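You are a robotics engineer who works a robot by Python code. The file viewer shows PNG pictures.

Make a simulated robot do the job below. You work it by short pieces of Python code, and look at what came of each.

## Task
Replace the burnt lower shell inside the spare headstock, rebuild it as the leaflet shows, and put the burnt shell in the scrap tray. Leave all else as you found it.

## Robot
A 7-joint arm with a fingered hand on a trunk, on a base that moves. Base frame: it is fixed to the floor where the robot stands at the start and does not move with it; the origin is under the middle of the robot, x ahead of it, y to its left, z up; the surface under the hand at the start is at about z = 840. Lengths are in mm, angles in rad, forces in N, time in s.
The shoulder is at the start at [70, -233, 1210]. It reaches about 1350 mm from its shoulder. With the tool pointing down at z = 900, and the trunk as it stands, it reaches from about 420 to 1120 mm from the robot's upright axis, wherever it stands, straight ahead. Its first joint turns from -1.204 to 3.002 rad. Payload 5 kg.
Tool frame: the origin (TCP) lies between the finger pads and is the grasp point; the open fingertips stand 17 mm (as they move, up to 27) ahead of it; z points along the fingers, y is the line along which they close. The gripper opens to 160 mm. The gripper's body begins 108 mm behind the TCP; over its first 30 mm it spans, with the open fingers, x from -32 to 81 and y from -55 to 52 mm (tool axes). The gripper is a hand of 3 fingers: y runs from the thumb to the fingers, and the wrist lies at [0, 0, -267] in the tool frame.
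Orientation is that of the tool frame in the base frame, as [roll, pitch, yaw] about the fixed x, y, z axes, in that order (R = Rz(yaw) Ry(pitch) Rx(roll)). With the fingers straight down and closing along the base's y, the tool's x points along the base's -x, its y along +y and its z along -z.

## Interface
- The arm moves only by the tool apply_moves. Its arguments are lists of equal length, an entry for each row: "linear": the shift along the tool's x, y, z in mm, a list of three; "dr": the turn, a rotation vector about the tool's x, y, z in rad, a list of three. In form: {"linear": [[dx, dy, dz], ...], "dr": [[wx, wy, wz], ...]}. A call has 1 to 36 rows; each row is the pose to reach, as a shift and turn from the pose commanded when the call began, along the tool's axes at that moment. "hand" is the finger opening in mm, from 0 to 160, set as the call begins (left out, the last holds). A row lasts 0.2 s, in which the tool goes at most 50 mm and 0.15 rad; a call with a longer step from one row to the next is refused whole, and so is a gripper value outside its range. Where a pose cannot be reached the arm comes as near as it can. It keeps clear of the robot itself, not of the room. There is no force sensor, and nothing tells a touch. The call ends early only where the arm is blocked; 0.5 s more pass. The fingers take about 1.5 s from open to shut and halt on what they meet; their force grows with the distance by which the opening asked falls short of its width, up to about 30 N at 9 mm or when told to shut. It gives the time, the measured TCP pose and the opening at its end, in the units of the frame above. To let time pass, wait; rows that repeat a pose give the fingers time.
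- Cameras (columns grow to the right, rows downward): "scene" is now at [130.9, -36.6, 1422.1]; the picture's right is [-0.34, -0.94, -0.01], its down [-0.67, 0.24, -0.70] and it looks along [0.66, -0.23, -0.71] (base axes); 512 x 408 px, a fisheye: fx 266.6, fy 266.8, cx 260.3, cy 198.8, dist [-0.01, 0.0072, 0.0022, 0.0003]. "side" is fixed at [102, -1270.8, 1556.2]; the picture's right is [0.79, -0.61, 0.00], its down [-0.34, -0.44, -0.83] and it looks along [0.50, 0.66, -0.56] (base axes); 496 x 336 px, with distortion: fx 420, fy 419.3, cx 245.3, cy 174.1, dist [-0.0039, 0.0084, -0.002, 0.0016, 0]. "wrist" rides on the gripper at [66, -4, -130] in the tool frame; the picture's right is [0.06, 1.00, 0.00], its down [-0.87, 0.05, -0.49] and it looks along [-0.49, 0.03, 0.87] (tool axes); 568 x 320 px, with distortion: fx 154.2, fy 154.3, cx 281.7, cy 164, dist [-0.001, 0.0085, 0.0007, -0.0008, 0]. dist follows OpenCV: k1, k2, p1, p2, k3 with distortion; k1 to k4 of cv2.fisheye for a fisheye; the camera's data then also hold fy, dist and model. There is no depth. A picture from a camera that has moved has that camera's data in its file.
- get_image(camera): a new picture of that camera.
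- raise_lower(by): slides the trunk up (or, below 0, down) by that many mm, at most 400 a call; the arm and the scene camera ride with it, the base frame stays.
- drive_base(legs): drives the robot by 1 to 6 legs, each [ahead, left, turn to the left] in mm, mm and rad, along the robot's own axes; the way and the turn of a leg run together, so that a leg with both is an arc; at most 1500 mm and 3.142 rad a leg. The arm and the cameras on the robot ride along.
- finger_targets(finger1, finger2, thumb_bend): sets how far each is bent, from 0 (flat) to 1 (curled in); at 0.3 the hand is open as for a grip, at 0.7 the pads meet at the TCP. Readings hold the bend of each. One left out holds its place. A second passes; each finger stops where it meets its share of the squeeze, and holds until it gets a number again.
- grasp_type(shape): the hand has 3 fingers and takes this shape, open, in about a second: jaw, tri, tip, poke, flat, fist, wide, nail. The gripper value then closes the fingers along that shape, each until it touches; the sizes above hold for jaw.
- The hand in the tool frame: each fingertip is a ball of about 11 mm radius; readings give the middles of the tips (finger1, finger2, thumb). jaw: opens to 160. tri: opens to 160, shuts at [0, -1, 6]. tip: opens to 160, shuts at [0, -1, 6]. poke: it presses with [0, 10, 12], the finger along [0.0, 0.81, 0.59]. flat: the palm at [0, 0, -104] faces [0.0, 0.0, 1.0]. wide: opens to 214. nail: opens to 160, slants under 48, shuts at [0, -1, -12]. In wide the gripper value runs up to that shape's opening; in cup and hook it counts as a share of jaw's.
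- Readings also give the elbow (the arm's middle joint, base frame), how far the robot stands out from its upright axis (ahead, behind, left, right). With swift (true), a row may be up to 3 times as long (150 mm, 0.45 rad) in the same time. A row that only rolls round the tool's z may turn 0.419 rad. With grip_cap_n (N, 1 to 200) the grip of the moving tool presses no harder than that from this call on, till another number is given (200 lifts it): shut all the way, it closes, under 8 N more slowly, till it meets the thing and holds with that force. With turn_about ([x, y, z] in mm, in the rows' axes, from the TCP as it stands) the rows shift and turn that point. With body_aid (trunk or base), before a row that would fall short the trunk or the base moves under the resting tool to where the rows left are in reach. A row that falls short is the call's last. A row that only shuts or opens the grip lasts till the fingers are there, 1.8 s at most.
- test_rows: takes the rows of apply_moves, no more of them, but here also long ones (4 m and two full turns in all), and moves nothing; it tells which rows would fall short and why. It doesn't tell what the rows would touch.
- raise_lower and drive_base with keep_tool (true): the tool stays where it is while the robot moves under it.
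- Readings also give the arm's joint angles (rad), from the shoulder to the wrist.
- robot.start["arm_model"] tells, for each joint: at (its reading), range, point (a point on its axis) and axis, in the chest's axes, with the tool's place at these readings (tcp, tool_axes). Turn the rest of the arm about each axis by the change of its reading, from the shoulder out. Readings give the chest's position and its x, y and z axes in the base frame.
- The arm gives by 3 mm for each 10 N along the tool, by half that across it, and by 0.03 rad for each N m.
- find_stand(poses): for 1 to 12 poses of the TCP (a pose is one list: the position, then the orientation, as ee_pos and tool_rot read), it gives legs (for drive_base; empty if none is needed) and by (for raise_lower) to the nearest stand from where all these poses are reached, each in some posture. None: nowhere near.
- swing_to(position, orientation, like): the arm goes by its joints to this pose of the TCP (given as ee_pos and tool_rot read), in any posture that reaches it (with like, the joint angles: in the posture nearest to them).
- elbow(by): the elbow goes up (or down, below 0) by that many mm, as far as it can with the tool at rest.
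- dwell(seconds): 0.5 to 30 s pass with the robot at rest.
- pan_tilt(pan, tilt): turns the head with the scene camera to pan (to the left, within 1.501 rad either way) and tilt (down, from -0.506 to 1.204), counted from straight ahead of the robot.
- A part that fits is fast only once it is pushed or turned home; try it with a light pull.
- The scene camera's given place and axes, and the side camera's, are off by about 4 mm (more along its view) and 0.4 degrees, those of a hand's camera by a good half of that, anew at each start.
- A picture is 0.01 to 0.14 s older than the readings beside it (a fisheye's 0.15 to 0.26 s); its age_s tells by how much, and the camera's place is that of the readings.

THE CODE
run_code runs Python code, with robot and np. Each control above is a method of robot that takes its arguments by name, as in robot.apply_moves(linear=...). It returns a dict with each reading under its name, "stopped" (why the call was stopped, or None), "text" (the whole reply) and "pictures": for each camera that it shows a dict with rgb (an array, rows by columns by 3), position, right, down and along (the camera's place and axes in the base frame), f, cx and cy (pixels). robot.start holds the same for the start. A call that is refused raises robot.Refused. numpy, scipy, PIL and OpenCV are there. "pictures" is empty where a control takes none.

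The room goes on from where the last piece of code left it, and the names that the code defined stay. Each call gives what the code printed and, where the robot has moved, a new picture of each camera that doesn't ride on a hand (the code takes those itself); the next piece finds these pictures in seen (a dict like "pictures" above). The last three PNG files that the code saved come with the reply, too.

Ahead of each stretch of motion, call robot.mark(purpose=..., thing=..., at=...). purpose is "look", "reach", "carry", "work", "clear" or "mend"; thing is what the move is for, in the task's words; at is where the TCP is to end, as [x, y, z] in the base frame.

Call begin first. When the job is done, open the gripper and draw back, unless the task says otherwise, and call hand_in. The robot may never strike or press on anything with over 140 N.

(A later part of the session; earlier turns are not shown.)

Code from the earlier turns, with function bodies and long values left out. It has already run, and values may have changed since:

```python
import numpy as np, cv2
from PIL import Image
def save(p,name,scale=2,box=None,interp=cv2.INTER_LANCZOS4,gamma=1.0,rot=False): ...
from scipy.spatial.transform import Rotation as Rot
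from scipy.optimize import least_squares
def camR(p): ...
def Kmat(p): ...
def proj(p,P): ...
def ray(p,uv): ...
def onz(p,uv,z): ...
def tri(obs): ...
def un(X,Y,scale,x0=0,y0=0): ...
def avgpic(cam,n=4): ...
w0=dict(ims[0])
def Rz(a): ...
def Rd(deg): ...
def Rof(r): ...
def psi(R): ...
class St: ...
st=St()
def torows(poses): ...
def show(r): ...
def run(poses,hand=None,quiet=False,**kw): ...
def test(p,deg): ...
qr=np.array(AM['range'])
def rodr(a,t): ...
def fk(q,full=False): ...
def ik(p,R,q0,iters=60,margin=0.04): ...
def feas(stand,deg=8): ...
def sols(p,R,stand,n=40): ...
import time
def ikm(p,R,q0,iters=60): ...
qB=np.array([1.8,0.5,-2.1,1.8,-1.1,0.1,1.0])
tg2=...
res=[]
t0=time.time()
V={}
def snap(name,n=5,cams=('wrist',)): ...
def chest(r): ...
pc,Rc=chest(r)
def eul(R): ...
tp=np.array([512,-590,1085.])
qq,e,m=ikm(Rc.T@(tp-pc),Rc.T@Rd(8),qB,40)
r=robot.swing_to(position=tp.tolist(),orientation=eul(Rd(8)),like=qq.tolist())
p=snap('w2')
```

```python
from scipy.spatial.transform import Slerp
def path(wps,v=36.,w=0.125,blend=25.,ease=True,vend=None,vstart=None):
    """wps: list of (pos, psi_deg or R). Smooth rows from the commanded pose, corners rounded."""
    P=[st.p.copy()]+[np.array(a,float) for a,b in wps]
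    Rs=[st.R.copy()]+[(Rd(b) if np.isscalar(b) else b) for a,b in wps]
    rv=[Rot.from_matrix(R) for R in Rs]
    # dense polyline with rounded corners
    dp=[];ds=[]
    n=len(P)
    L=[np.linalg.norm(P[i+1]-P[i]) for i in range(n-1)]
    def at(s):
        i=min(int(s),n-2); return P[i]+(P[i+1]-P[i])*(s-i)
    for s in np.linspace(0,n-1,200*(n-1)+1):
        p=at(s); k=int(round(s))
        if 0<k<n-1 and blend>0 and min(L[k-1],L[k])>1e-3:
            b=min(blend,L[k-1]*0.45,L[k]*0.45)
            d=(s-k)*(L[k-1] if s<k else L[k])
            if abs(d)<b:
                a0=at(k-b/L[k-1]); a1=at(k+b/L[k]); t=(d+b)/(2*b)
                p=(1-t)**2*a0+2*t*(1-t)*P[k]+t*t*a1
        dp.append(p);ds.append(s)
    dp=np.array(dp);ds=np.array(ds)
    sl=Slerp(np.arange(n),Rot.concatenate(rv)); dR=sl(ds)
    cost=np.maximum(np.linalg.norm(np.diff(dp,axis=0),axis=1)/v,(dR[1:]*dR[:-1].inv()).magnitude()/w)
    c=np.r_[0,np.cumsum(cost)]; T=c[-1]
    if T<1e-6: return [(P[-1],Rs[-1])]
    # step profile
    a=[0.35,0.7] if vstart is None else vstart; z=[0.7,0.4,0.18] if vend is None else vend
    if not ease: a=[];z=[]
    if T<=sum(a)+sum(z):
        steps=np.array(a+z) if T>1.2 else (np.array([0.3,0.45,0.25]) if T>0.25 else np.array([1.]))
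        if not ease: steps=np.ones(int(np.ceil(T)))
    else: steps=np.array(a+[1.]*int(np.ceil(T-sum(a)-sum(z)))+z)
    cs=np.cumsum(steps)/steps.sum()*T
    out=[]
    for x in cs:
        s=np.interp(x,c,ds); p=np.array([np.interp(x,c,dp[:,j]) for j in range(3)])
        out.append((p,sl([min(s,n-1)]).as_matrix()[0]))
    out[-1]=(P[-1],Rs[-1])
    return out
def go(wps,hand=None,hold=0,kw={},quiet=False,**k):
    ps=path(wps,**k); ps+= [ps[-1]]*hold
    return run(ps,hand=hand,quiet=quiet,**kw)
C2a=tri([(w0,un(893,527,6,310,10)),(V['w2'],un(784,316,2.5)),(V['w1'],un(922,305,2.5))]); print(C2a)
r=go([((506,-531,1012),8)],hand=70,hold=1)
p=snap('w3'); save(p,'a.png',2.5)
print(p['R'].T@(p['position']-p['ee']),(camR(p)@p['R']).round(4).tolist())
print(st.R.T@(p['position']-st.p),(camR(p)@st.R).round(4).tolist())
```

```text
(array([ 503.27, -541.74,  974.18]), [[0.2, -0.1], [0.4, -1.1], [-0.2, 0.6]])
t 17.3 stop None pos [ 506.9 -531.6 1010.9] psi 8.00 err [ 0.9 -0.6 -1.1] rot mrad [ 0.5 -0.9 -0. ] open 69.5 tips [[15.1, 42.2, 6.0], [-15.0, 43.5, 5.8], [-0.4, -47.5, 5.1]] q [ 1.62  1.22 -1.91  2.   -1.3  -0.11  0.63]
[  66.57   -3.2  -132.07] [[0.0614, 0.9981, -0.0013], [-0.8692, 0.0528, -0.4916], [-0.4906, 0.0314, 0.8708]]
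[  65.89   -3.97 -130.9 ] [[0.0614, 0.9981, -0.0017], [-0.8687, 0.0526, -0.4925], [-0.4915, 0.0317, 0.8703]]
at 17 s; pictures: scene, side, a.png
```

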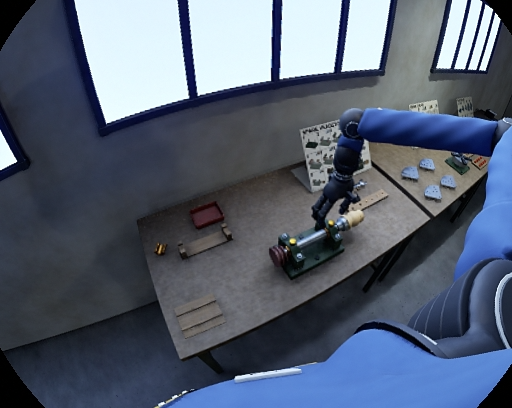

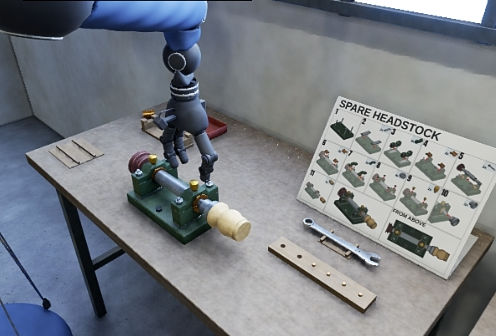

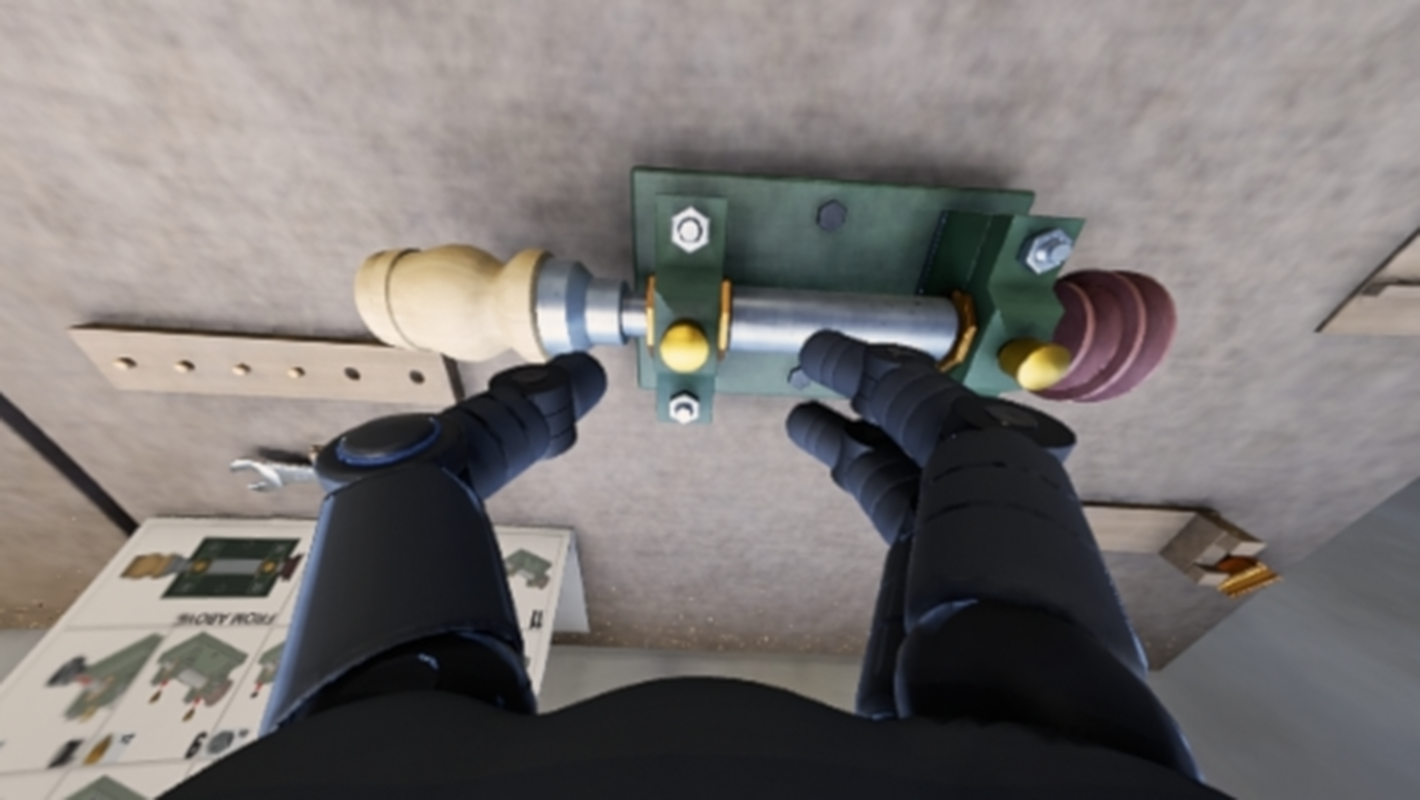

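```python
def overlay(p,name,scale,box,curves=(),pts=(),gamma=1.0,grid=False):
    x0,y0,x1,y1=box
    im=p['rgb'][y0:y1,x0:x1]
    if gamma!=1.0: im=(255*(im/255.)**gamma).astype(np.uint8)
    im=np.ascontiguousarray(cv2.resize(im,None,fx=scale,fy=scale,interpolation=cv2.INTER_LANCZOS4))
    T=lambda uv:((np.asarray(uv)-[x0,y0]+.5)*scale-.5)
    for c in curves:
        col=(255,0,0)
        if isinstance(c,tuple): c,col=c
        cv2.polylines(im,[np.round(T(proj(p,c))*16).astype(np.int32)],False,col,1,cv2.LINE_AA,4)
    for P in pts:
        u=T(proj(p,P))[0]; cv2.drawMarker(im,(int(round(u[0])),int(round(u[1]))),(255,0,255),cv2.MARKER_CROSS,9,1)
    if name: Image.fromarray(im).save(name)
    return im
def sphere_sil(p,c,r):
    d=c-p['position']; D=np.linalg.norm(d); d/=D
    a=np.cross(d,[1,0,0]); a/=np.linalg.norm(a); b=np.cross(d,a)
    t=np.linspace(0,2*np.pi,60); rr=r*np.sqrt(1-(r/D)**2)
    return c-d*r*r/D+rr*(np.outer(np.cos(t),a)+np.outer(np.sin(t),b))
p=V['w3']
Rt,pt=p['cmd'][1],p['cmd'][0]
tipsT=np.array([[15,43,6],[-15,43,6],[0,-47.5,5]])
overlay(p,'a.png',10,(205,115,355,195),[sphere_sil(p,pt+Rt@t,11) for t in tipsT],gamma=0.6)
save(p,'b.png',12,(240,60,320,175),gamma=0.8)
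snap('w3',5,('side','scene'))
p=V['w3_side']
overlay(p,'c.png',9,(115,90,265,250),[sphere_sil(p,pt+Rt@t,11) for t in tipsT],gamma=0.7)
```

```text
at 17 s; pictures: a.png, b.png, c.png
```

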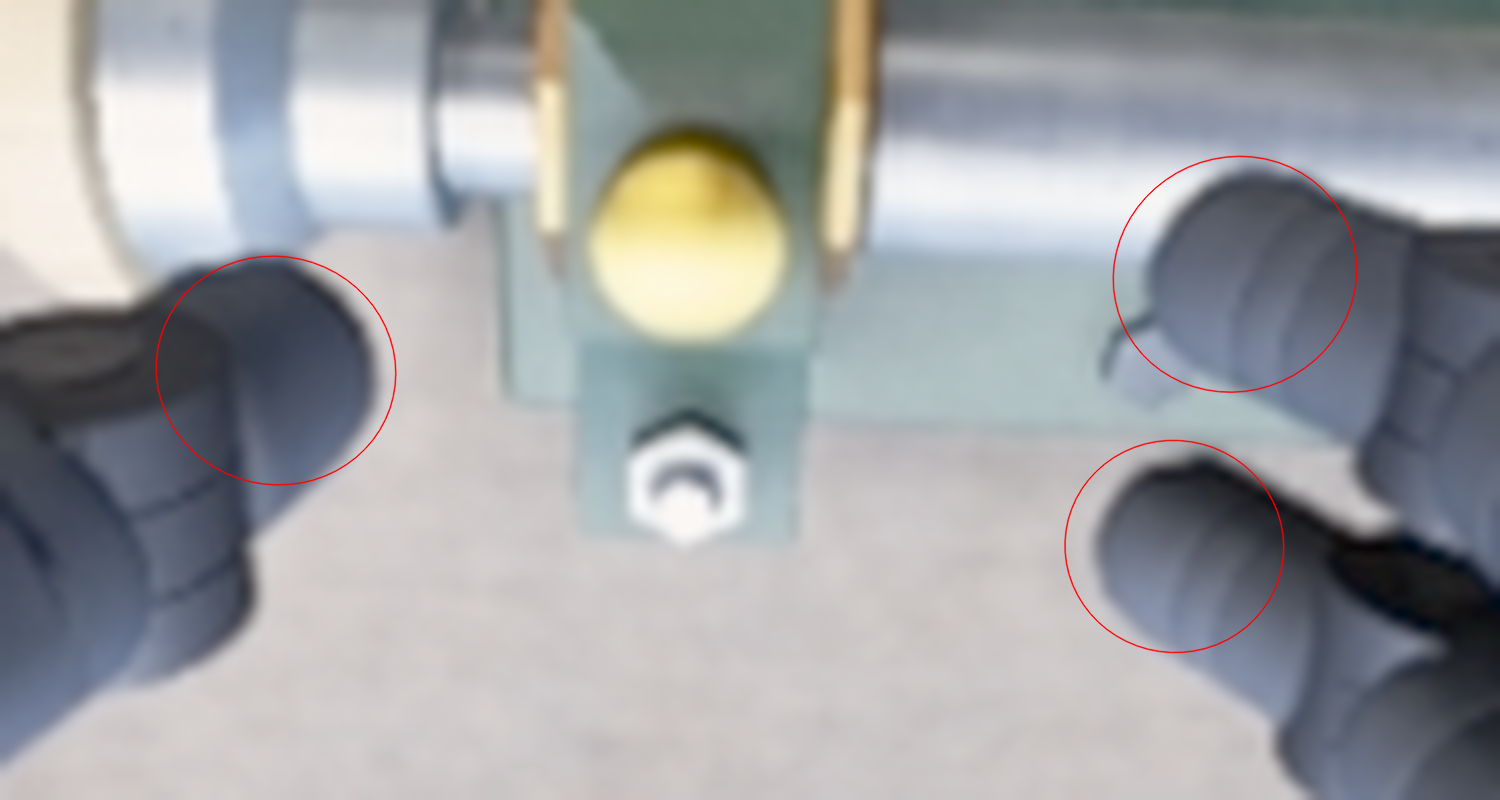

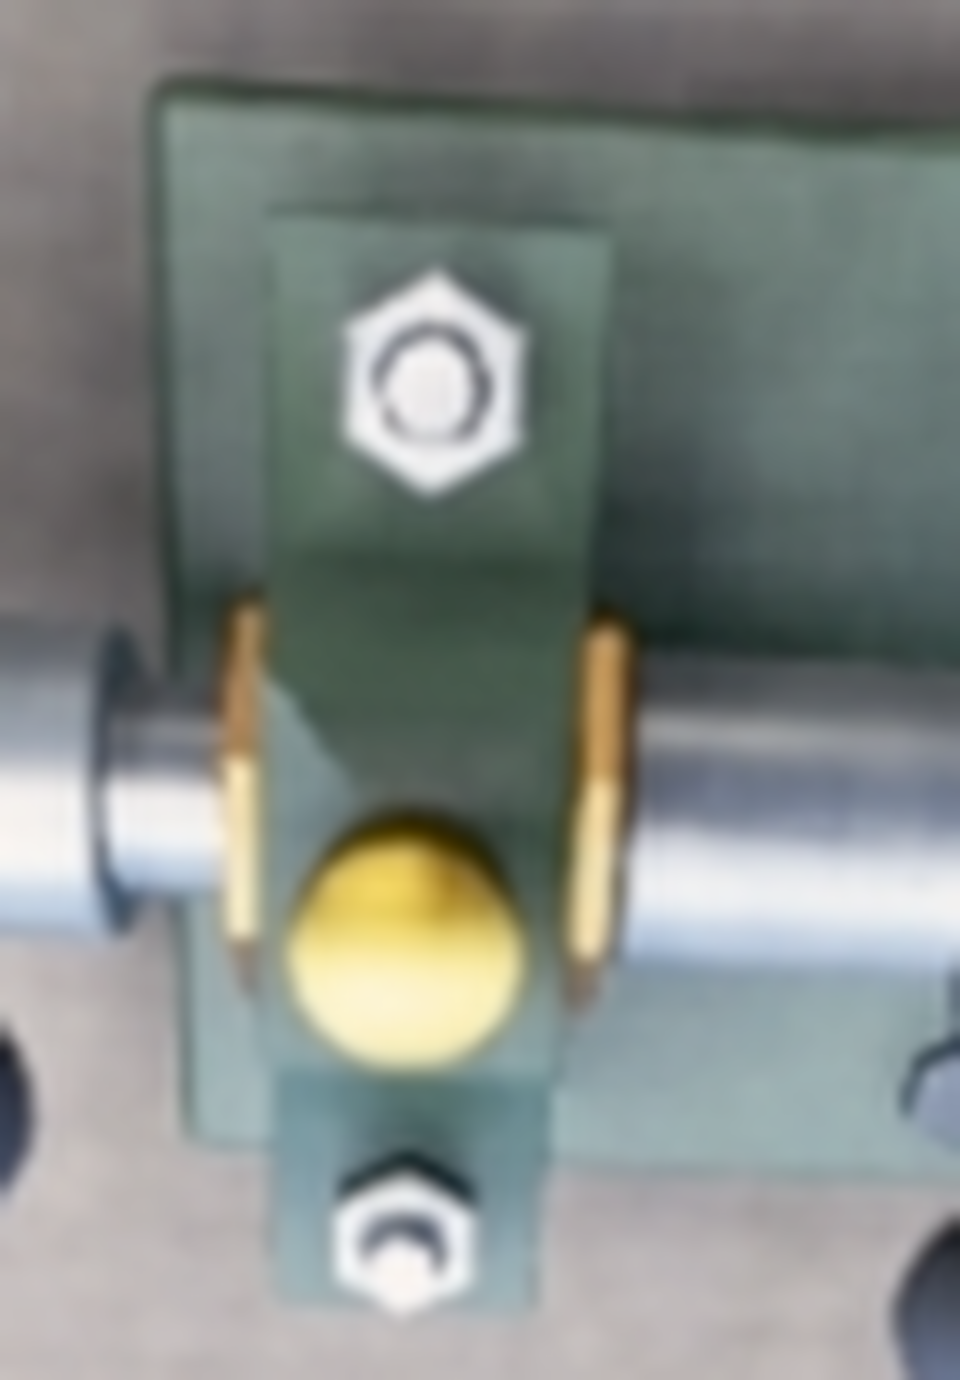

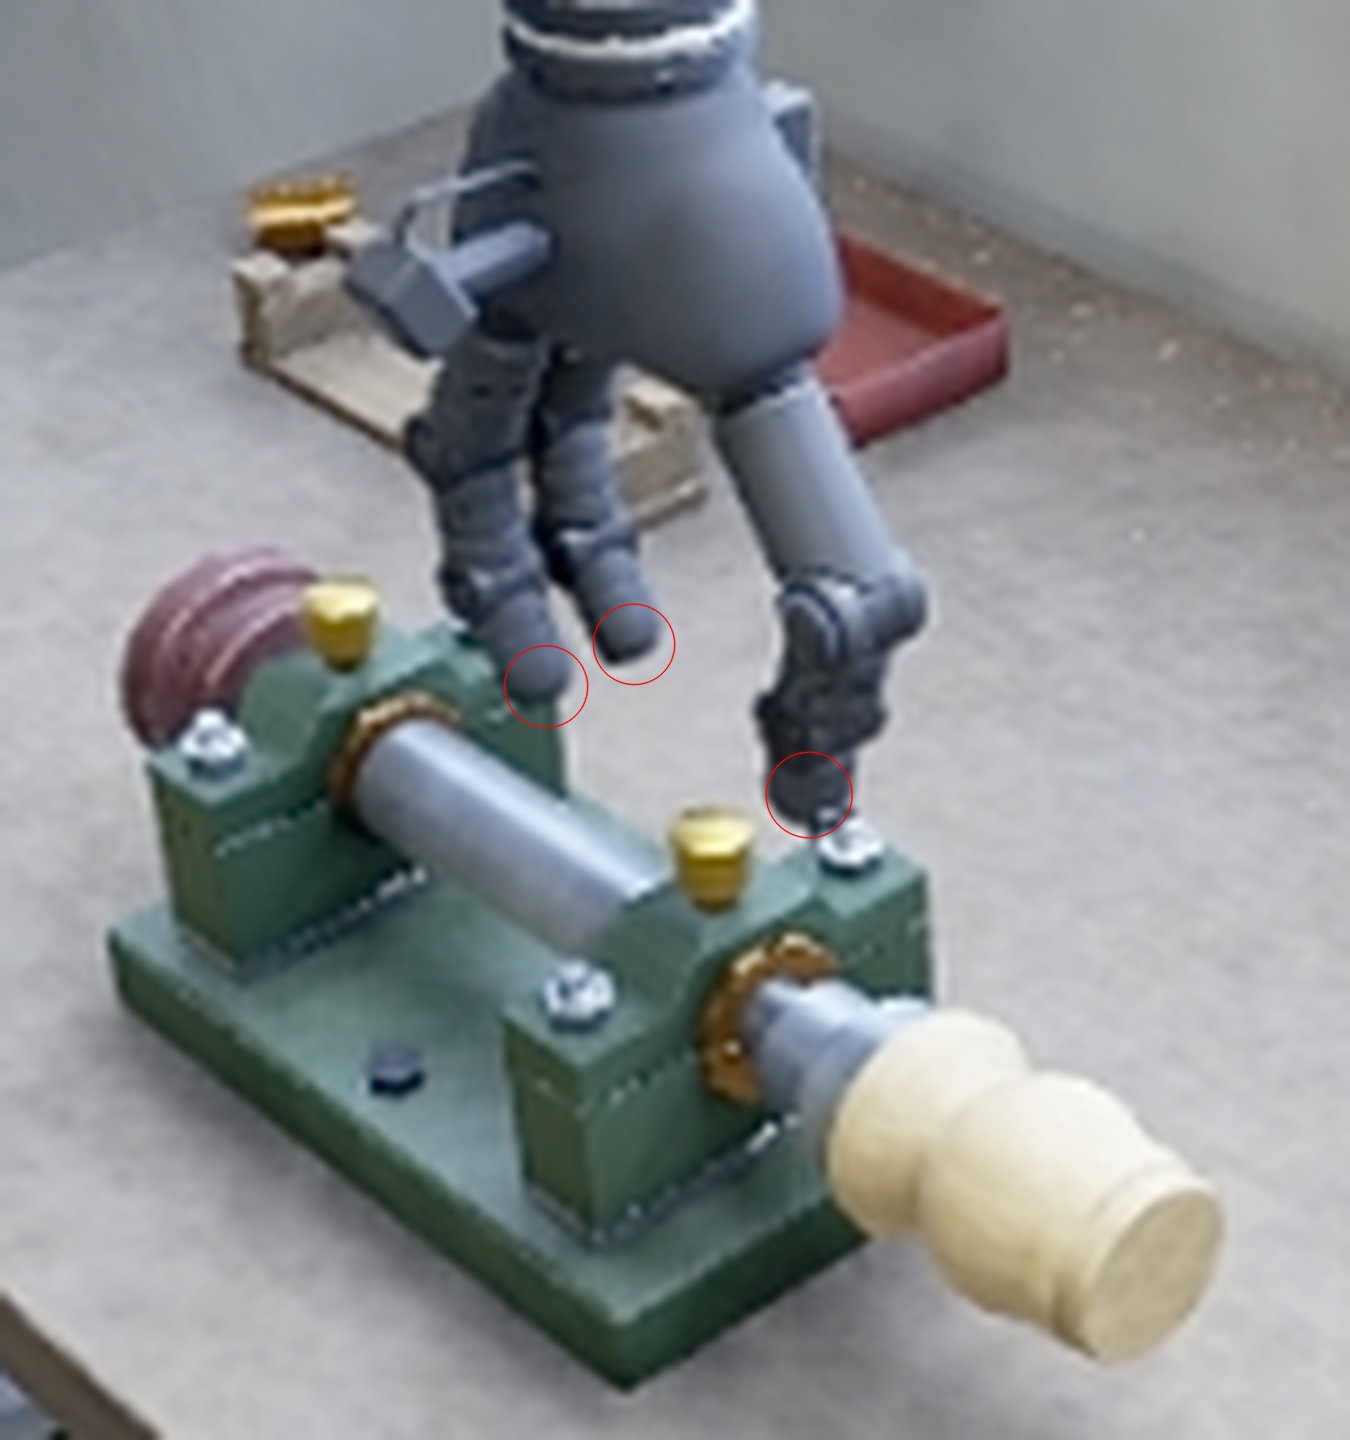

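```python
save(V['w3'],'a.png',8,(310,65,480,170),gamma=0.7)
save(V['w2'],'b.png',8,(275,65,465,160),gamma=0.7)
save(w0,'c.png',8,(370,15,568,140),gamma=0.7)
```

```text
at 17 s; pictures: a.png, b.png, c.png
```

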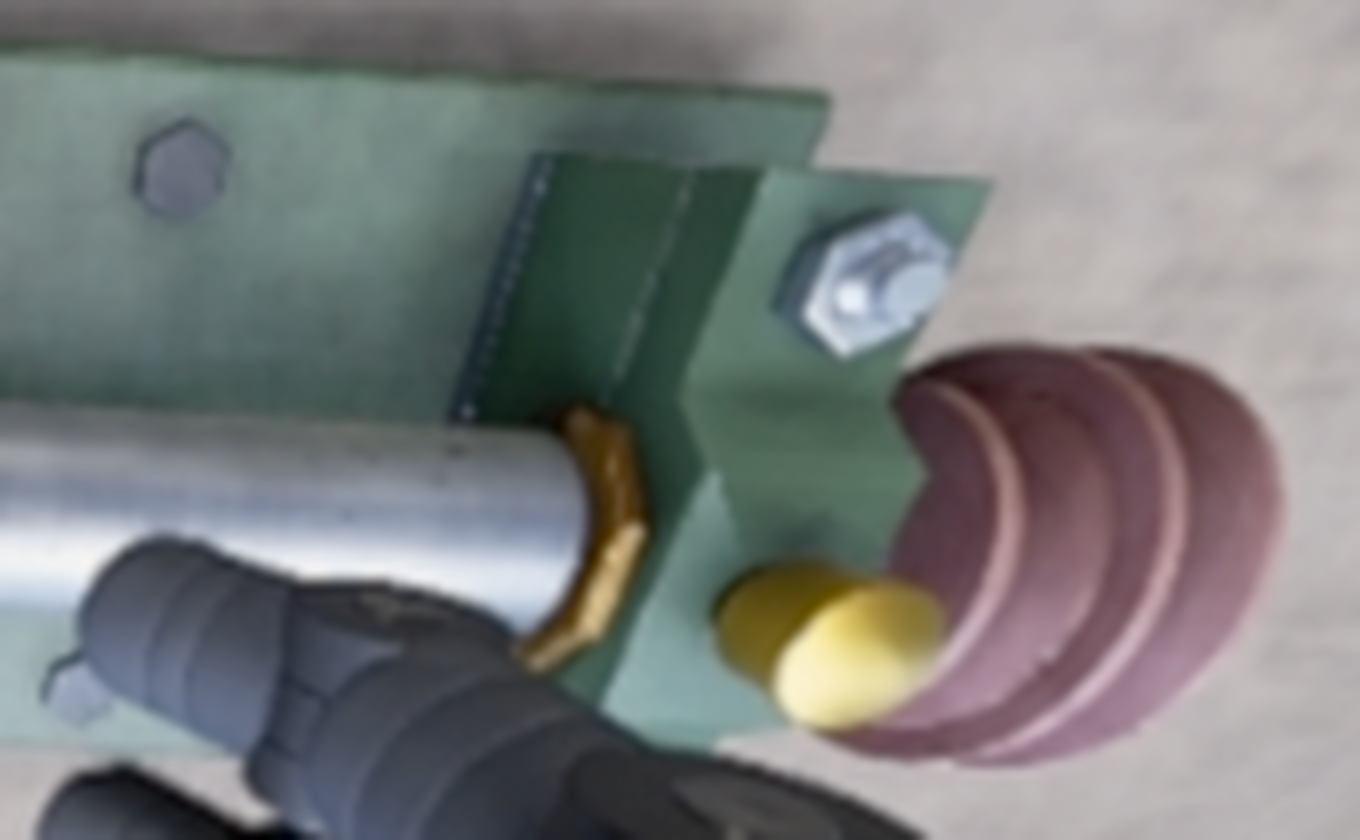

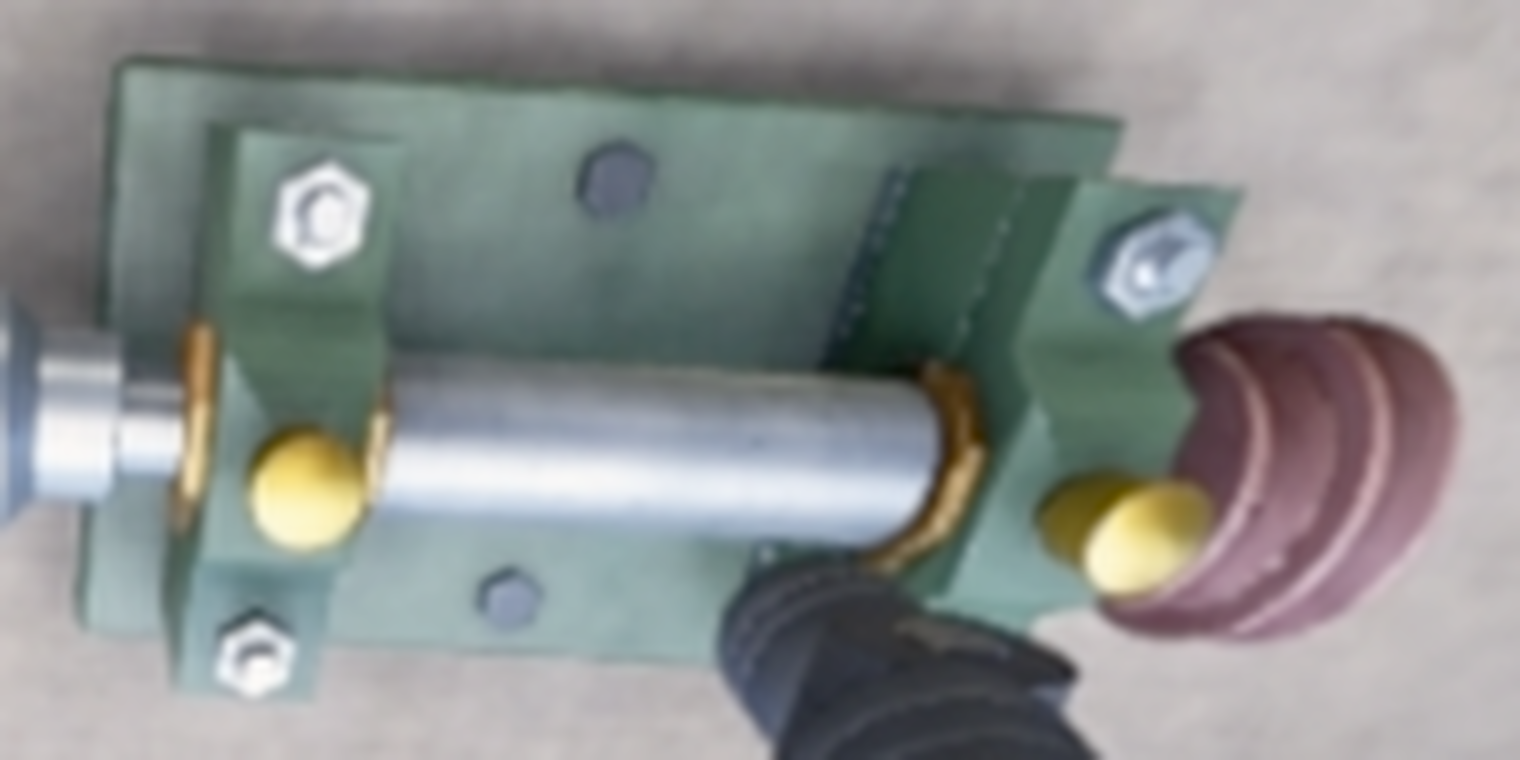

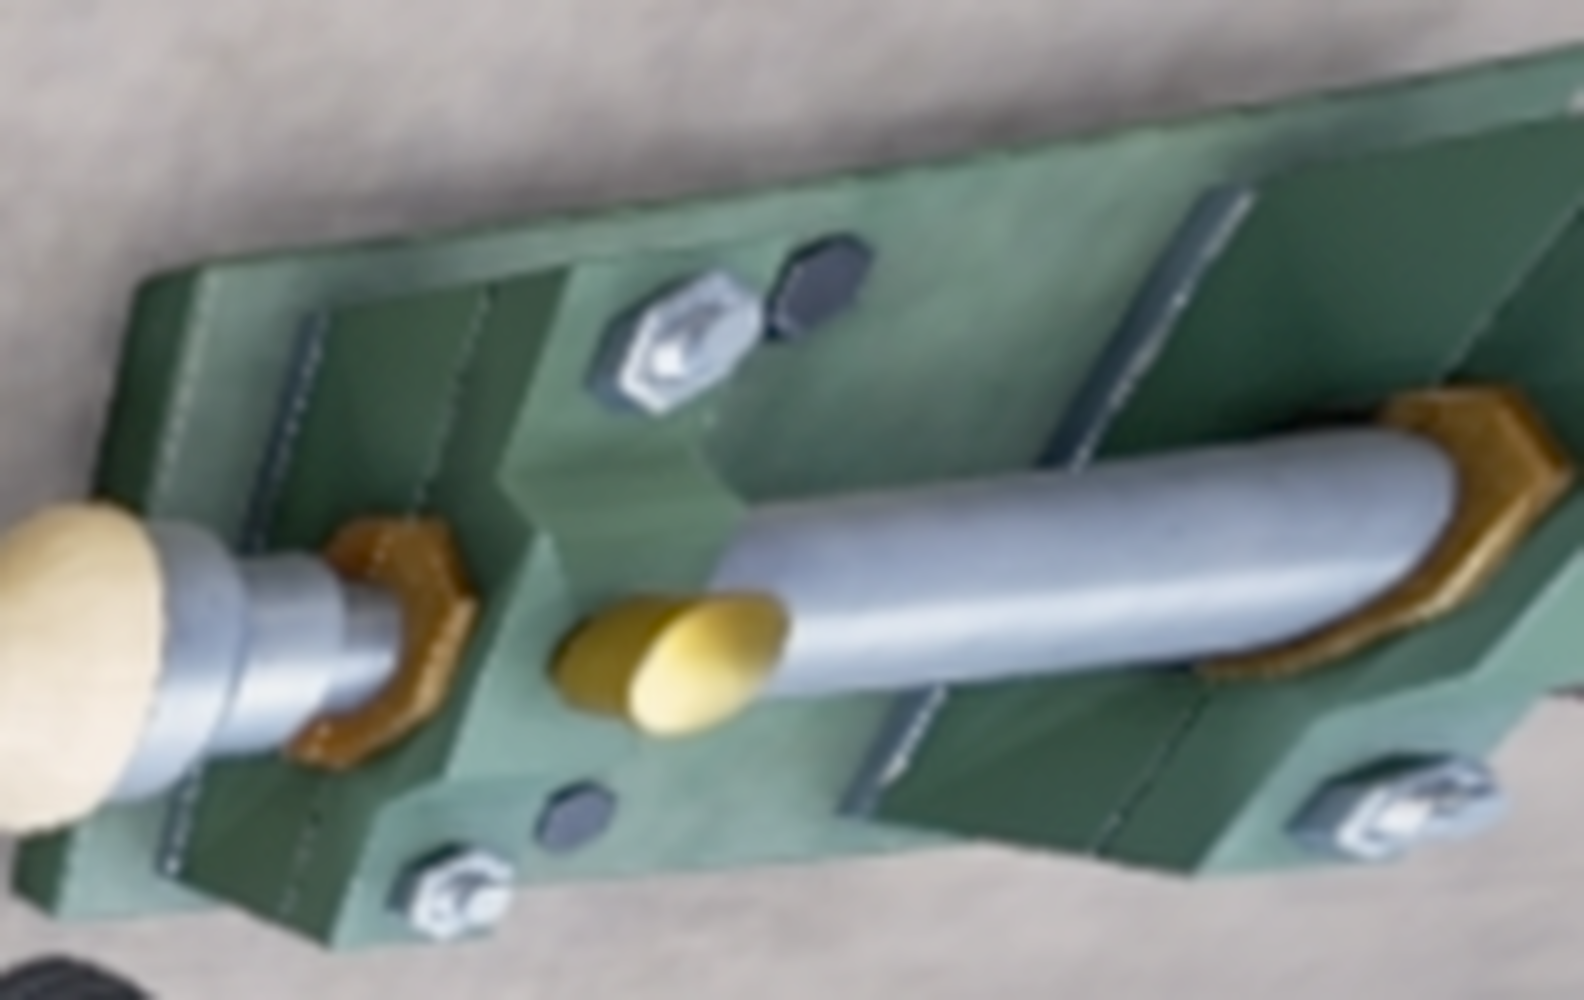

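```python
A3=lambda X,Y:('w3',un(X,Y,12,240,60)); B3=lambda X,Y:('w3',un(X,Y,8,310,65)); W2=lambda X,Y:('w2',un(X,Y,8,275,65)); W0=lambda X,Y:('w0',un(X,Y,8,370,15))
OBS={
'c2_nm':[A3(270,210),W2(238,128),W0(573,265)],
'c2_np':[A3(613,230),W2(408,141),W0(797,235)],
'c2_fm':[A3(275,1302),W2(182,690),W0(333,950)],
'c2_fp':[A3(535,1308),W2(310,700)],
'c2_foot_nm':[A3(265,560),W2(215,308),W0(500,478)],
'c2_top_nm':[A3(264,675),W2(225,355),W0(540,535)],
'c2_top_fm':[A3(258,1070),W2(200,562),W0(446,778)],
'N3':[A3(433,384),W2(322,214),W0(690,342)],
'N4':[A3(404,1241),W2(256,657),W0(458,893)],
'C2':[A3(406,958),W2(307,495),W0(709,665)],
'boltn':[B3(182,170),W2(616,180),W0(823,283)],
'boltf':[B3(80,690),W2(510,599),W0(577,816)],
'N1':[B3(876,283),W2(1160,264)],
'N1stud':[B3(912,288),W2(1183,266)],
'c1_nm':[B3(765,168),W2(1080,178)],
'c1_np':[B3(994,180),W2(1245,189)],
'C1':[B3(860,655),W2(1148,538)],
'b_np':[B3(832,92),W2(1126,120)],
'b_nm':[A3(163,92),W2(122,62),W0(208,266)],
'b_fm':[A3(192,1140),W2(88,625),W0(58,917)],
'split_nm':[W0(490,288),W2(222,126)],
'sh2_top_nm':[A3(240,757),W0(470,603)],
}
PT={}
for k,o in OBS.items():
    P,e=tri([(V[n],uv) for n,uv in o]); PT[k]=P; print(k,P,e)
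```

```text
c2_nm [ 445.91 -566.94  936.74] [[-0.7, -0.4], [0.7, -0.4], [-0.6, 0.9]]
c2_np [ 441.15 -533.76  938.23] [[-0.5, -0.1], [0.6, -0.5], [-0.6, 0.8]]
c2_fm [ 567.02 -548.57  938.03] [[-0.1, -0.4], [-0.0, -0.0], [0.1, 0.4]]
c2_fp [ 566.65 -514.23  930.07] [[-0.0, -0.0], [0.0, 0.0]]
c2_foot_nm [ 477.93 -562.98  938.98] [[-0.8, -0.0], [0.8, -1.0], [-0.6, 1.3]]
c2_top_nm [ 486.28 -560.38  950.29] [[-0.6, -0.5], [0.5, -0.2], [-0.4, 0.8]]
c2_top_fm [ 528.98 -554.86  951.47] [[-0.4, -0.6], [0.3, -0.7], [-0.1, 1.2]]
N3 [ 457.04 -548.21  945.73] [[-0.4, -0.3], [0.4, -0.5], [-0.5, 0.9]]
N4 [ 551.62 -534.47  944.77] [[-0.3, -0.2], [0.3, -0.3], [-0.1, 0.5]]
C2 [ 504.81 -541.39  973.68] [[-0.6, -0.2], [0.6, -0.5], [-0.4, 0.9]]
boltn [ 437.3  -465.65  877.68] [[-0.4, -0.3], [0.5, -0.6], [-0.5, 1.1]]
boltf [ 545.44 -450.12  877.52] [[-0.3, -0.4], [0.3, -0.2], [-0.0, 0.5]]
N1 [ 431.95 -364.64  927.42] [[-0.7, 0.1], [0.6, -0.1]]
N1stud [ 435.32 -422.17 1001.08] [[-1.3, 0.6], [0.9, -0.4]]
c1_nm [ 416.89 -365.07  890.75] [[-0.1, 0.2], [0.1, -0.2]]
c1_np [ 429.72 -461.08 1047.97] [[-0.0, -0.1], [0.0, 0.0]]
C1 [ 480.62 -370.16  970.62] [[-0.7, 0.0], [0.5, -0.0]]
b_np [ 402.07 -350.77  876.33] [[-0.6, 0.3], [0.5, -0.3]]
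b_nm [ 437.38 -589.23  867.96] [[-0.6, -0.3], [0.5, -0.4], [-0.4, 0.8]]
b_fm [ 581.65 -567.64  868.45] [[0.0, -0.4], [-0.1, -0.0], [0.1, 0.4]]
split_nm [ 446.72 -569.66  924.7 ] [[-0.0, 0.1], [0.0, -0.1]]
sh2_top_nm [ 496.94 -561.48  944.21] [[-0.0, -0.2], [-0.0, 0.2]]
at 17 s; pictures: none, as the robot has not moved
```

```python
M_t=np.array([66.0,-4.4,-130.8]); M_R=np.mean([camR(V[k])@V[k]['R'] for k in ['w0','w1','w2','w3']],axis=0); u_,s_,v_=np.linalg.svd(M_R); M_R=u_@v_
def withpose(p,pt,Rt,mt=None,mR=None):
    mt=M_t if mt is None else mt; mR=M_R if mR is None else mR
    q=dict(p); q['position']=pt+Rt@mt; Rc=mR@Rt.T; q['right'],q['down'],q['along']=Rc; return q
V['w0']['cmd']=(V['w0']['ee'],V['w0']['R'])
Vc={k:withpose(V[k],*V[k]['cmd']) for k in ['w0','w2','w3']}
for k,o in OBS.items():
    if len(o)==3:
        P,e=tri([(Vc[n],uv) for n,uv in o]); print(k,P,e)
names=['cx','cy','th','b','s','L','w','zs','zn','zh','hf','ht','zc','zb','bu','bv','boltu','zbolt','zstud','zsplit','shu','shv','zsh']
g0=dict(zip(names,[493,-459,8.3,82,48,61,17,937.5,945.5,951,30,21,973,868,73,120,54.6,877,950,924,10,19,944]))
def Hf(g):
    R=Rz(np.radians(g['th'])); o=np.array([g['cx'],g['cy'],0])
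    return lambda u,v,z:o+R@np.array([u,v,z])
def mpts(g):
    H=Hf(g); b,s,L,w_=g['b'],g['s'],g['L'],g['w']
    return {'c2_nm':H(-L,-b-w_,g['zs']),'c2_np':H(-L,-b+w_,g['zs']),'c2_fm':H(L,-b-w_,g['zs']),'c2_fp':H(L,-b+w_,g['zs']),
    'c2_foot_nm':H(-g['hf'],-b-w_,g['zs']),'c2_top_nm':H(-g['ht'],-b-w_,g['zh']),'c2_top_fm':H(g['ht'],-b-w_,g['zh']),
    'N3':H(-s,-b,g['zn']),'N4':H(s,-b,g['zn']),'N1':H(-s,b,g['zn']),'N2':H(s,b,g['zn']),'C2':H(0,-b,g['zc']),'C1':H(0,b,g['zc']),
    'boltn':H(-g['boltu'],0,g['zbolt']),'boltf':H(g['boltu'],0,g['zbolt']),'N1stud':H(-s,b,g['zstud']),
    'c1_nm':H(-L,b-w_,g['zs']),'c1_np':H(-L,b+w_,g['zs']),'c1_fm':H(L,b-w_,g['zs']),'b_np':H(-g['bu'],g['bv'],g['zb']),'b_nm':H(-g['bu'],-g['bv'],g['zb']),'b_fm':H(g['bu'],-g['bv'],g['zb']),
    'split_nm':H(-L,-b-w_,g['zsplit']),'sh2_top_nm':H(-g['shu'],-b-g['shv'],g['zsh'])}
OBS['c1_fm']=[W0(1195,878)]
OBS['N2']=[W0(1412,808)]
def ba(OBS,views,g0,sig={}):
    def unpack(x):
        g=dict(zip(names,x[:len(names)])); m=x[len(names):len(names)+6]; d=x[len(names)+6:].reshape(-1,6)
        mt=M_t+m[:3]; mR=Rot.from_rotvec(m[3:]/1000).as_matrix()@M_R
        cams={}
        for k,dd in zip(views,d):
            pt,Rt=V[k]['cmd']; cams[k]=withpose(V[k],pt+dd[:3],Rot.from_rotvec(dd[3:]/1000).as_matrix()@Rt,mt,mR)
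        return g,m,d,cams,mt,mR
    def f(x):
        g,m,d,cams,mt,mR=unpack(x); mp=mpts(g); r=[]
        for k,o in OBS.items():
            for n,uv in o: r+=list((proj(cams[n],mp[k])[0]-uv)/0.3)
        r+=list(m[:3]/2.0)+list(m[3:]/4.)
        for k,dd in zip(views,d): r+=list(dd[:3]/sig.get(k,0.5))+list(dd[3:]/1.5)
        return np.array(r)
    x0=np.r_[[g0[n] for n in names],np.zeros(6+6*len(views))]
    s=least_squares(f,x0,loss='soft_l1'); cov=np.linalg.inv(s.jac.T@s.jac)
    return unpack(s.x),s,np.sqrt(np.diag(cov))
(g,m,d,cams,mt,mR),s,sd=ba(OBS,['w0','w2','w3'],g0,{'w0':1.5})
print({k:(round(float(v),1),round(float(e),1)) for (k,v),e in zip(g.items(),sd)}); print(m,sd[len(names):len(names)+6]); print(d); print(np.std(s.fun))
mp=mpts(g)
for k,o in OBS.items(): print(k,mp[k],[(proj(cams[n],mp[k])[0]-uv).round(1).tolist() for n,uv in o])
```

```text
c2_nm [ 445.85 -567.    937.04] [[-0.1, -0.2], [0.0, 0.7], [0.2, -0.7]]
c2_np [ 441.08 -533.84  938.46] [[0.2, 0.2], [-0.2, 0.5], [0.4, -0.8]]
c2_fm [ 567.09 -548.5   937.61] [[0.4, -0.3], [-0.5, 0.6], [0.3, -0.4]]
c2_foot_nm [ 477.85 -563.    939.  ] [[-0.2, 0.1], [0.2, -0.1], [-0.1, 0.1]]
c2_top_nm [ 486.21 -560.38  950.22] [[0.0, -0.4], [-0.1, 0.6], [0.1, -0.4]]
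c2_top_fm [ 529.01 -554.8   951.12] [[0.2, -0.4], [-0.2, 0.1], [0.2, 0.3]]
N3 [ 456.97 -548.24  945.85] [[0.2, -0.1], [-0.3, 0.5], [0.3, -0.6]]
N4 [ 551.71 -534.34  944.28] [[0.2, -0.1], [-0.3, 0.3], [0.1, -0.3]]
C2 [ 504.83 -541.26  973.29] [[0.1, -0.0], [-0.1, 0.3], [0.1, -0.3]]
boltn [ 437.16 -465.94  878.09] [[0.2, -0.0], [-0.2, 0.3], [0.2, -0.3]]
boltf [ 545.39 -449.93  876.98] [[0.2, -0.2], [-0.2, 0.4], [0.1, -0.3]]
b_nm [ 437.31 -589.39  868.82] [[-0.1, -0.2], [0.1, 0.5], [0.0, -0.4]]
b_fm [ 581.46 -567.74  868.54] [[0.4, -0.4], [-0.5, 0.5], [0.2, -0.2]]
{'cx': (493.3, 2.2), 'cy': (-457.8, 2.3), 'th': (8.6, 0.2), 'b': (84.7, 0.6), 's': (47.8, 0.3), 'L': (61.4, 0.4), 'w': (16.8, 0.2), 'zs': (938.1, 2.5), 'zn': (945.8, 2.5), 'zh': (951.6, 2.5), 'hf': (29.6, 0.4), 'ht': (21.3, 0.3), 'zc': (974.1, 2.4), 'zb': (870.0, 2.8), 'bu': (72.9, 0.5), 'bv': (122.8, 0.8), 'boltu': (54.9, 0.4), 'zbolt': (877.4, 2.8), 'zstud': (952.5, 2.5), 'zsplit': (920.6, 2.6), 'shu': (10.2, 0.4), 'shv': (19.4, 0.4), 'zsh': (944.9, 2.5)}
[ 0.08 -0.18  0.    7.91  1.26  1.72] [1.99 1.99 2.   2.09 2.75 3.52]
[[-0.84  0.28  0.76 -0.16 -0.43  0.47]
 [ 0.11 -0.06  0.04 -0.13 -0.61 -0.06]
 [-0.02  0.03 -0.12  0.1   0.47 -0.27]]
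0.9272867076479597
c2_nm [ 447.77 -567.39  938.07] [[-0.4, 0.1], [0.2, 0.4], [0.5, 0.0]]
c2_np [ 442.76 -534.16  938.07] [[0.0, 0.3], [-0.1, 0.0], [-0.2, -0.1]]
c2_fm [ 569.21 -549.07  938.07] [[0.1, -0.2], [-0.7, 0.3], [-0.4, 0.1]]
c2_fp [ 564.2  -515.84  938.07] [[0.1, 0.3], [0.2, -0.1]]
c2_foot_nm [ 479.21 -562.65  938.07] [[0.4, -0.1], [0.7, -0.8], [-0.5, 0.4]]
c2_top_nm [ 487.44 -561.4   951.61] [[-0.7, -0.5], [-0.3, 0.0], [0.2, -0.2]]
c2_top_fm [ 529.54 -555.05  951.61] [[0.2, -1.1], [-0.0, -0.9], [0.2, 0.0]]
N3 [ 458.68 -548.75  945.84] [[-0.1, 0.0], [-0.3, 0.1], [-0.2, 0.1]]
N4 [ 553.29 -534.48  945.84] [[0.2, 0.3], [-0.0, 0.2], [0.3, 0.2]]
C2 [ 505.98 -541.61  974.14] [[-0.1, -0.0], [0.0, -0.2], [0.1, 0.1]]
boltn [ 439.1  -465.99  877.38] [[0.2, -0.1], [0.0, -0.2], [-0.1, 0.2]]
boltf [ 547.58 -449.63  877.38] [[0.3, -0.1], [0.1, 0.2], [0.1, 0.1]]
N1 [ 433.4  -381.15  945.84] [[-0.2, -0.2], [-0.2, -0.3]]
N1stud [ 433.4  -381.15  952.47] [[-0.1, -0.1], [0.3, -0.0]]
c1_nm [ 422.49 -399.78  938.07] [[0.3, 0.1], [-0.0, 0.2]]
c1_np [ 417.47 -366.56  938.07] [[0.2, -0.0], [0.3, -0.2]]
C1 [ 480.7  -374.01  974.14] [[-0.1, 0.3], [-0.2, 0.0]]
b_np [ 402.89 -347.24  869.98] [[-0.1, 0.5], [-0.2, 0.1]]
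b_nm [ 439.53 -590.14  869.98] [[-0.6, -0.2], [0.0, -0.0], [0.2, -0.1]]
b_fm [ 583.79 -568.38  869.98] [[0.1, -0.2], [-0.6, 0.3], [0.0, 0.1]]
split_nm [ 447.77 -567.39  920.59] [[-0.1, -0.8], [0.9, 0.3]]
sh2_top_nm [ 498.76 -562.28  944.86] [[0.0, 0.2], [-0.0, -0.3]]
c1_fm [ 543.93 -381.46  938.07] [[-0.3, -0.1]]
N2 [ 528.01 -366.88  945.84] [[0.2, -0.1]]
at 17 s; pictures: none, as the robot has not moved
```

```python
M_t,M_R=mt.copy(),mR.copy()
def cam(k): return withpose(V[k],*V[k]['cmd'])
p=cam('w3'); pt,Rt=p['cmd']
overlay(p,'a.png',10,(205,115,355,195),[sphere_sil(p,pt+Rt@t,9.5) for t in tipsT],gamma=0.6)
p=cam('w2'); pt,Rt=p['cmd']
tips160=np.array([[15,90.5,6],[-15,90.5,6],[0,-91.9,4.6]])
a=overlay(p,None,10,(150,125,215,195),[sphere_sil(p,pt+Rt@t,9.5) for t in tips160],gamma=0.6)
b=overlay(p,None,10,(345,125,420,195),[sphere_sil(p,pt+Rt@t,9.5) for t in tips160],gamma=0.6)
Image.fromarray(np.hstack([a,b])).save('b.png')
```

```text
at 17 s; pictures: a.png, b.png
```

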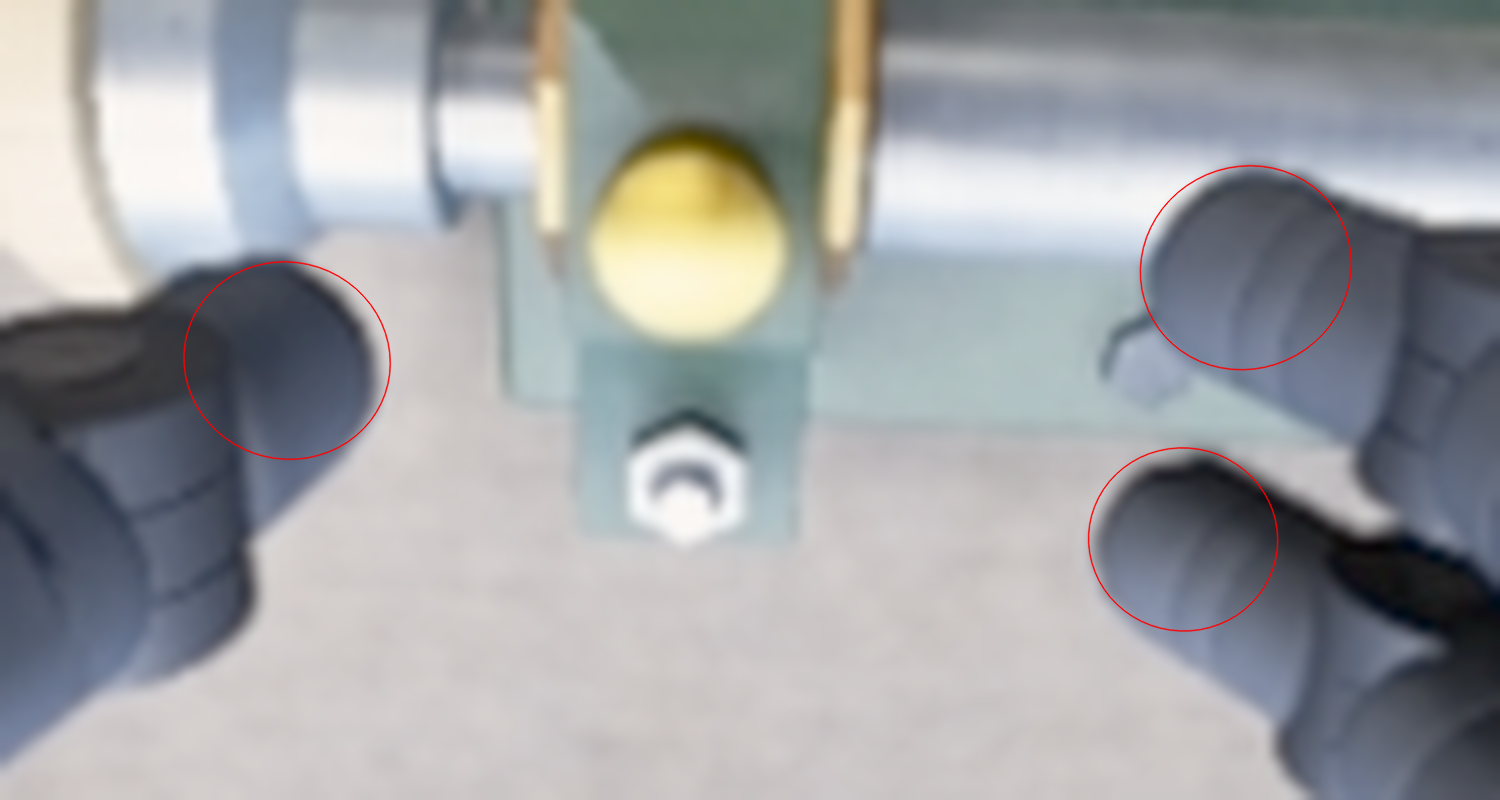

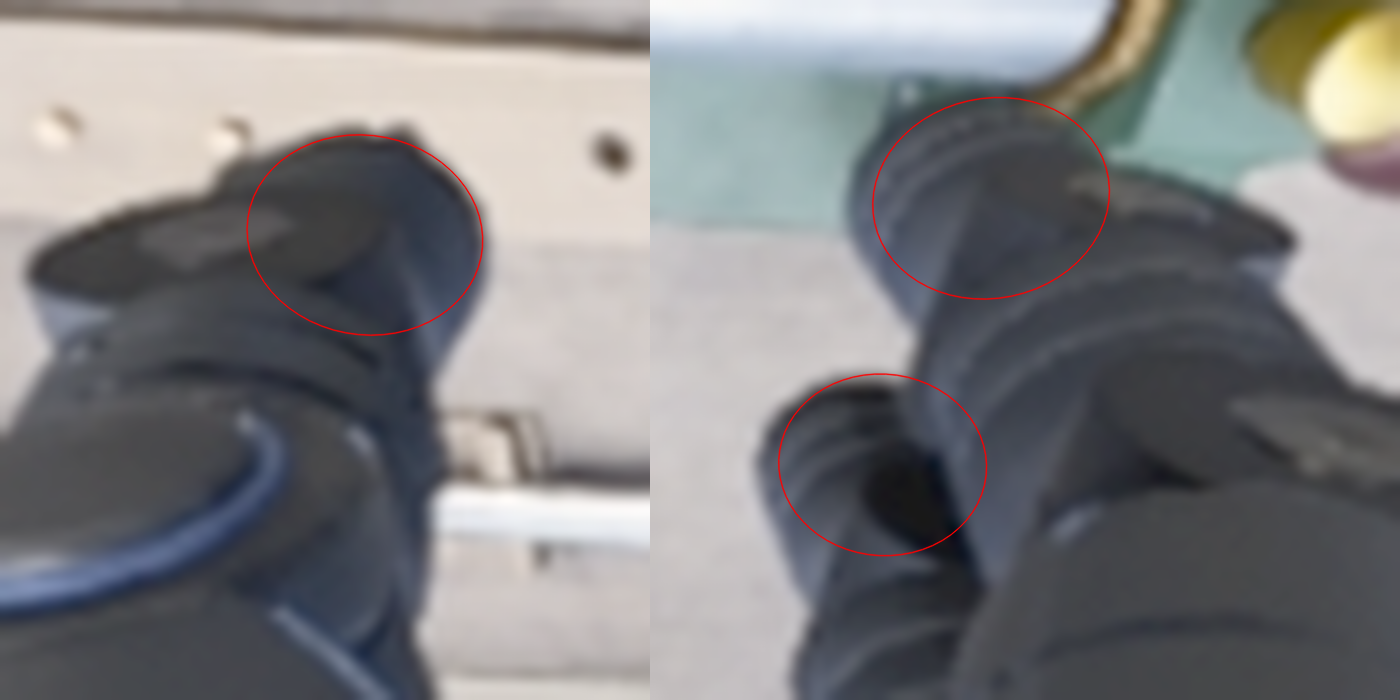

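```python
TH=8.6
H=Hf(g)
def tcp_for(P,deg,off): return np.asarray(P,float)-Rd(deg)@np.asarray(off,float)
tp=tcp_for(H(0,-g['b'],971),TH,(0,2.5,0)); print(tp)
robot.mark(purpose='reach',thing='front oil cup',at=tp.tolist())
r=go([(tp+[0,0,22],TH),(tp,TH)],hand=42,v=14)
p=snap('w4'); 
def grip(o,cap=None,**k):
    kw={} if cap is None else {'grip_cap_n':cap}
    return run([(st.p,st.R)],hand=o,**kw,**k)
save(p,'a.png',7,(205,100,355,195),gamma=0.7)
r=grip(0,20)
p=snap('w5',cams=('wrist','side')); save(p,'b.png',7,(205,100,355,195),gamma=0.7)
save(V['w5_side'],'c.png',10,(140,130,250,230),gamma=0.7)
```

```text
[ 506.36 -544.09  971.  ]
t 18.8 stop None pos [ 504.9 -544.9  970.1] psi 8.51 err [-1.46 -0.81 -0.9 ] rot mrad [ 2.1  3.4 -1.5] open 41.5 tips [[15.2, 30.5, 5.9], [-14.8, 31.2, 5.8], [-0.1, -32.5, 4.6]] q [ 1.56  1.22 -1.92  1.96 -1.24 -0.14  0.57]
t 20.6 stop None pos [ 504.9 -543.9  970.2] psi 8.63 err [-1.46  0.19 -0.8 ] rot mrad [4.1 3.7 0.5] open 11.2 tips [[14.6, 15.8, 6.0], [-14.7, 16.3, 6.2], [-0.1, -15.0, 3.4]] q [ 1.56  1.22 -1.93  1.96 -1.23 -0.14  0.57]
at 21 s; pictures: scene, side, a.png, b.png, c.png
```

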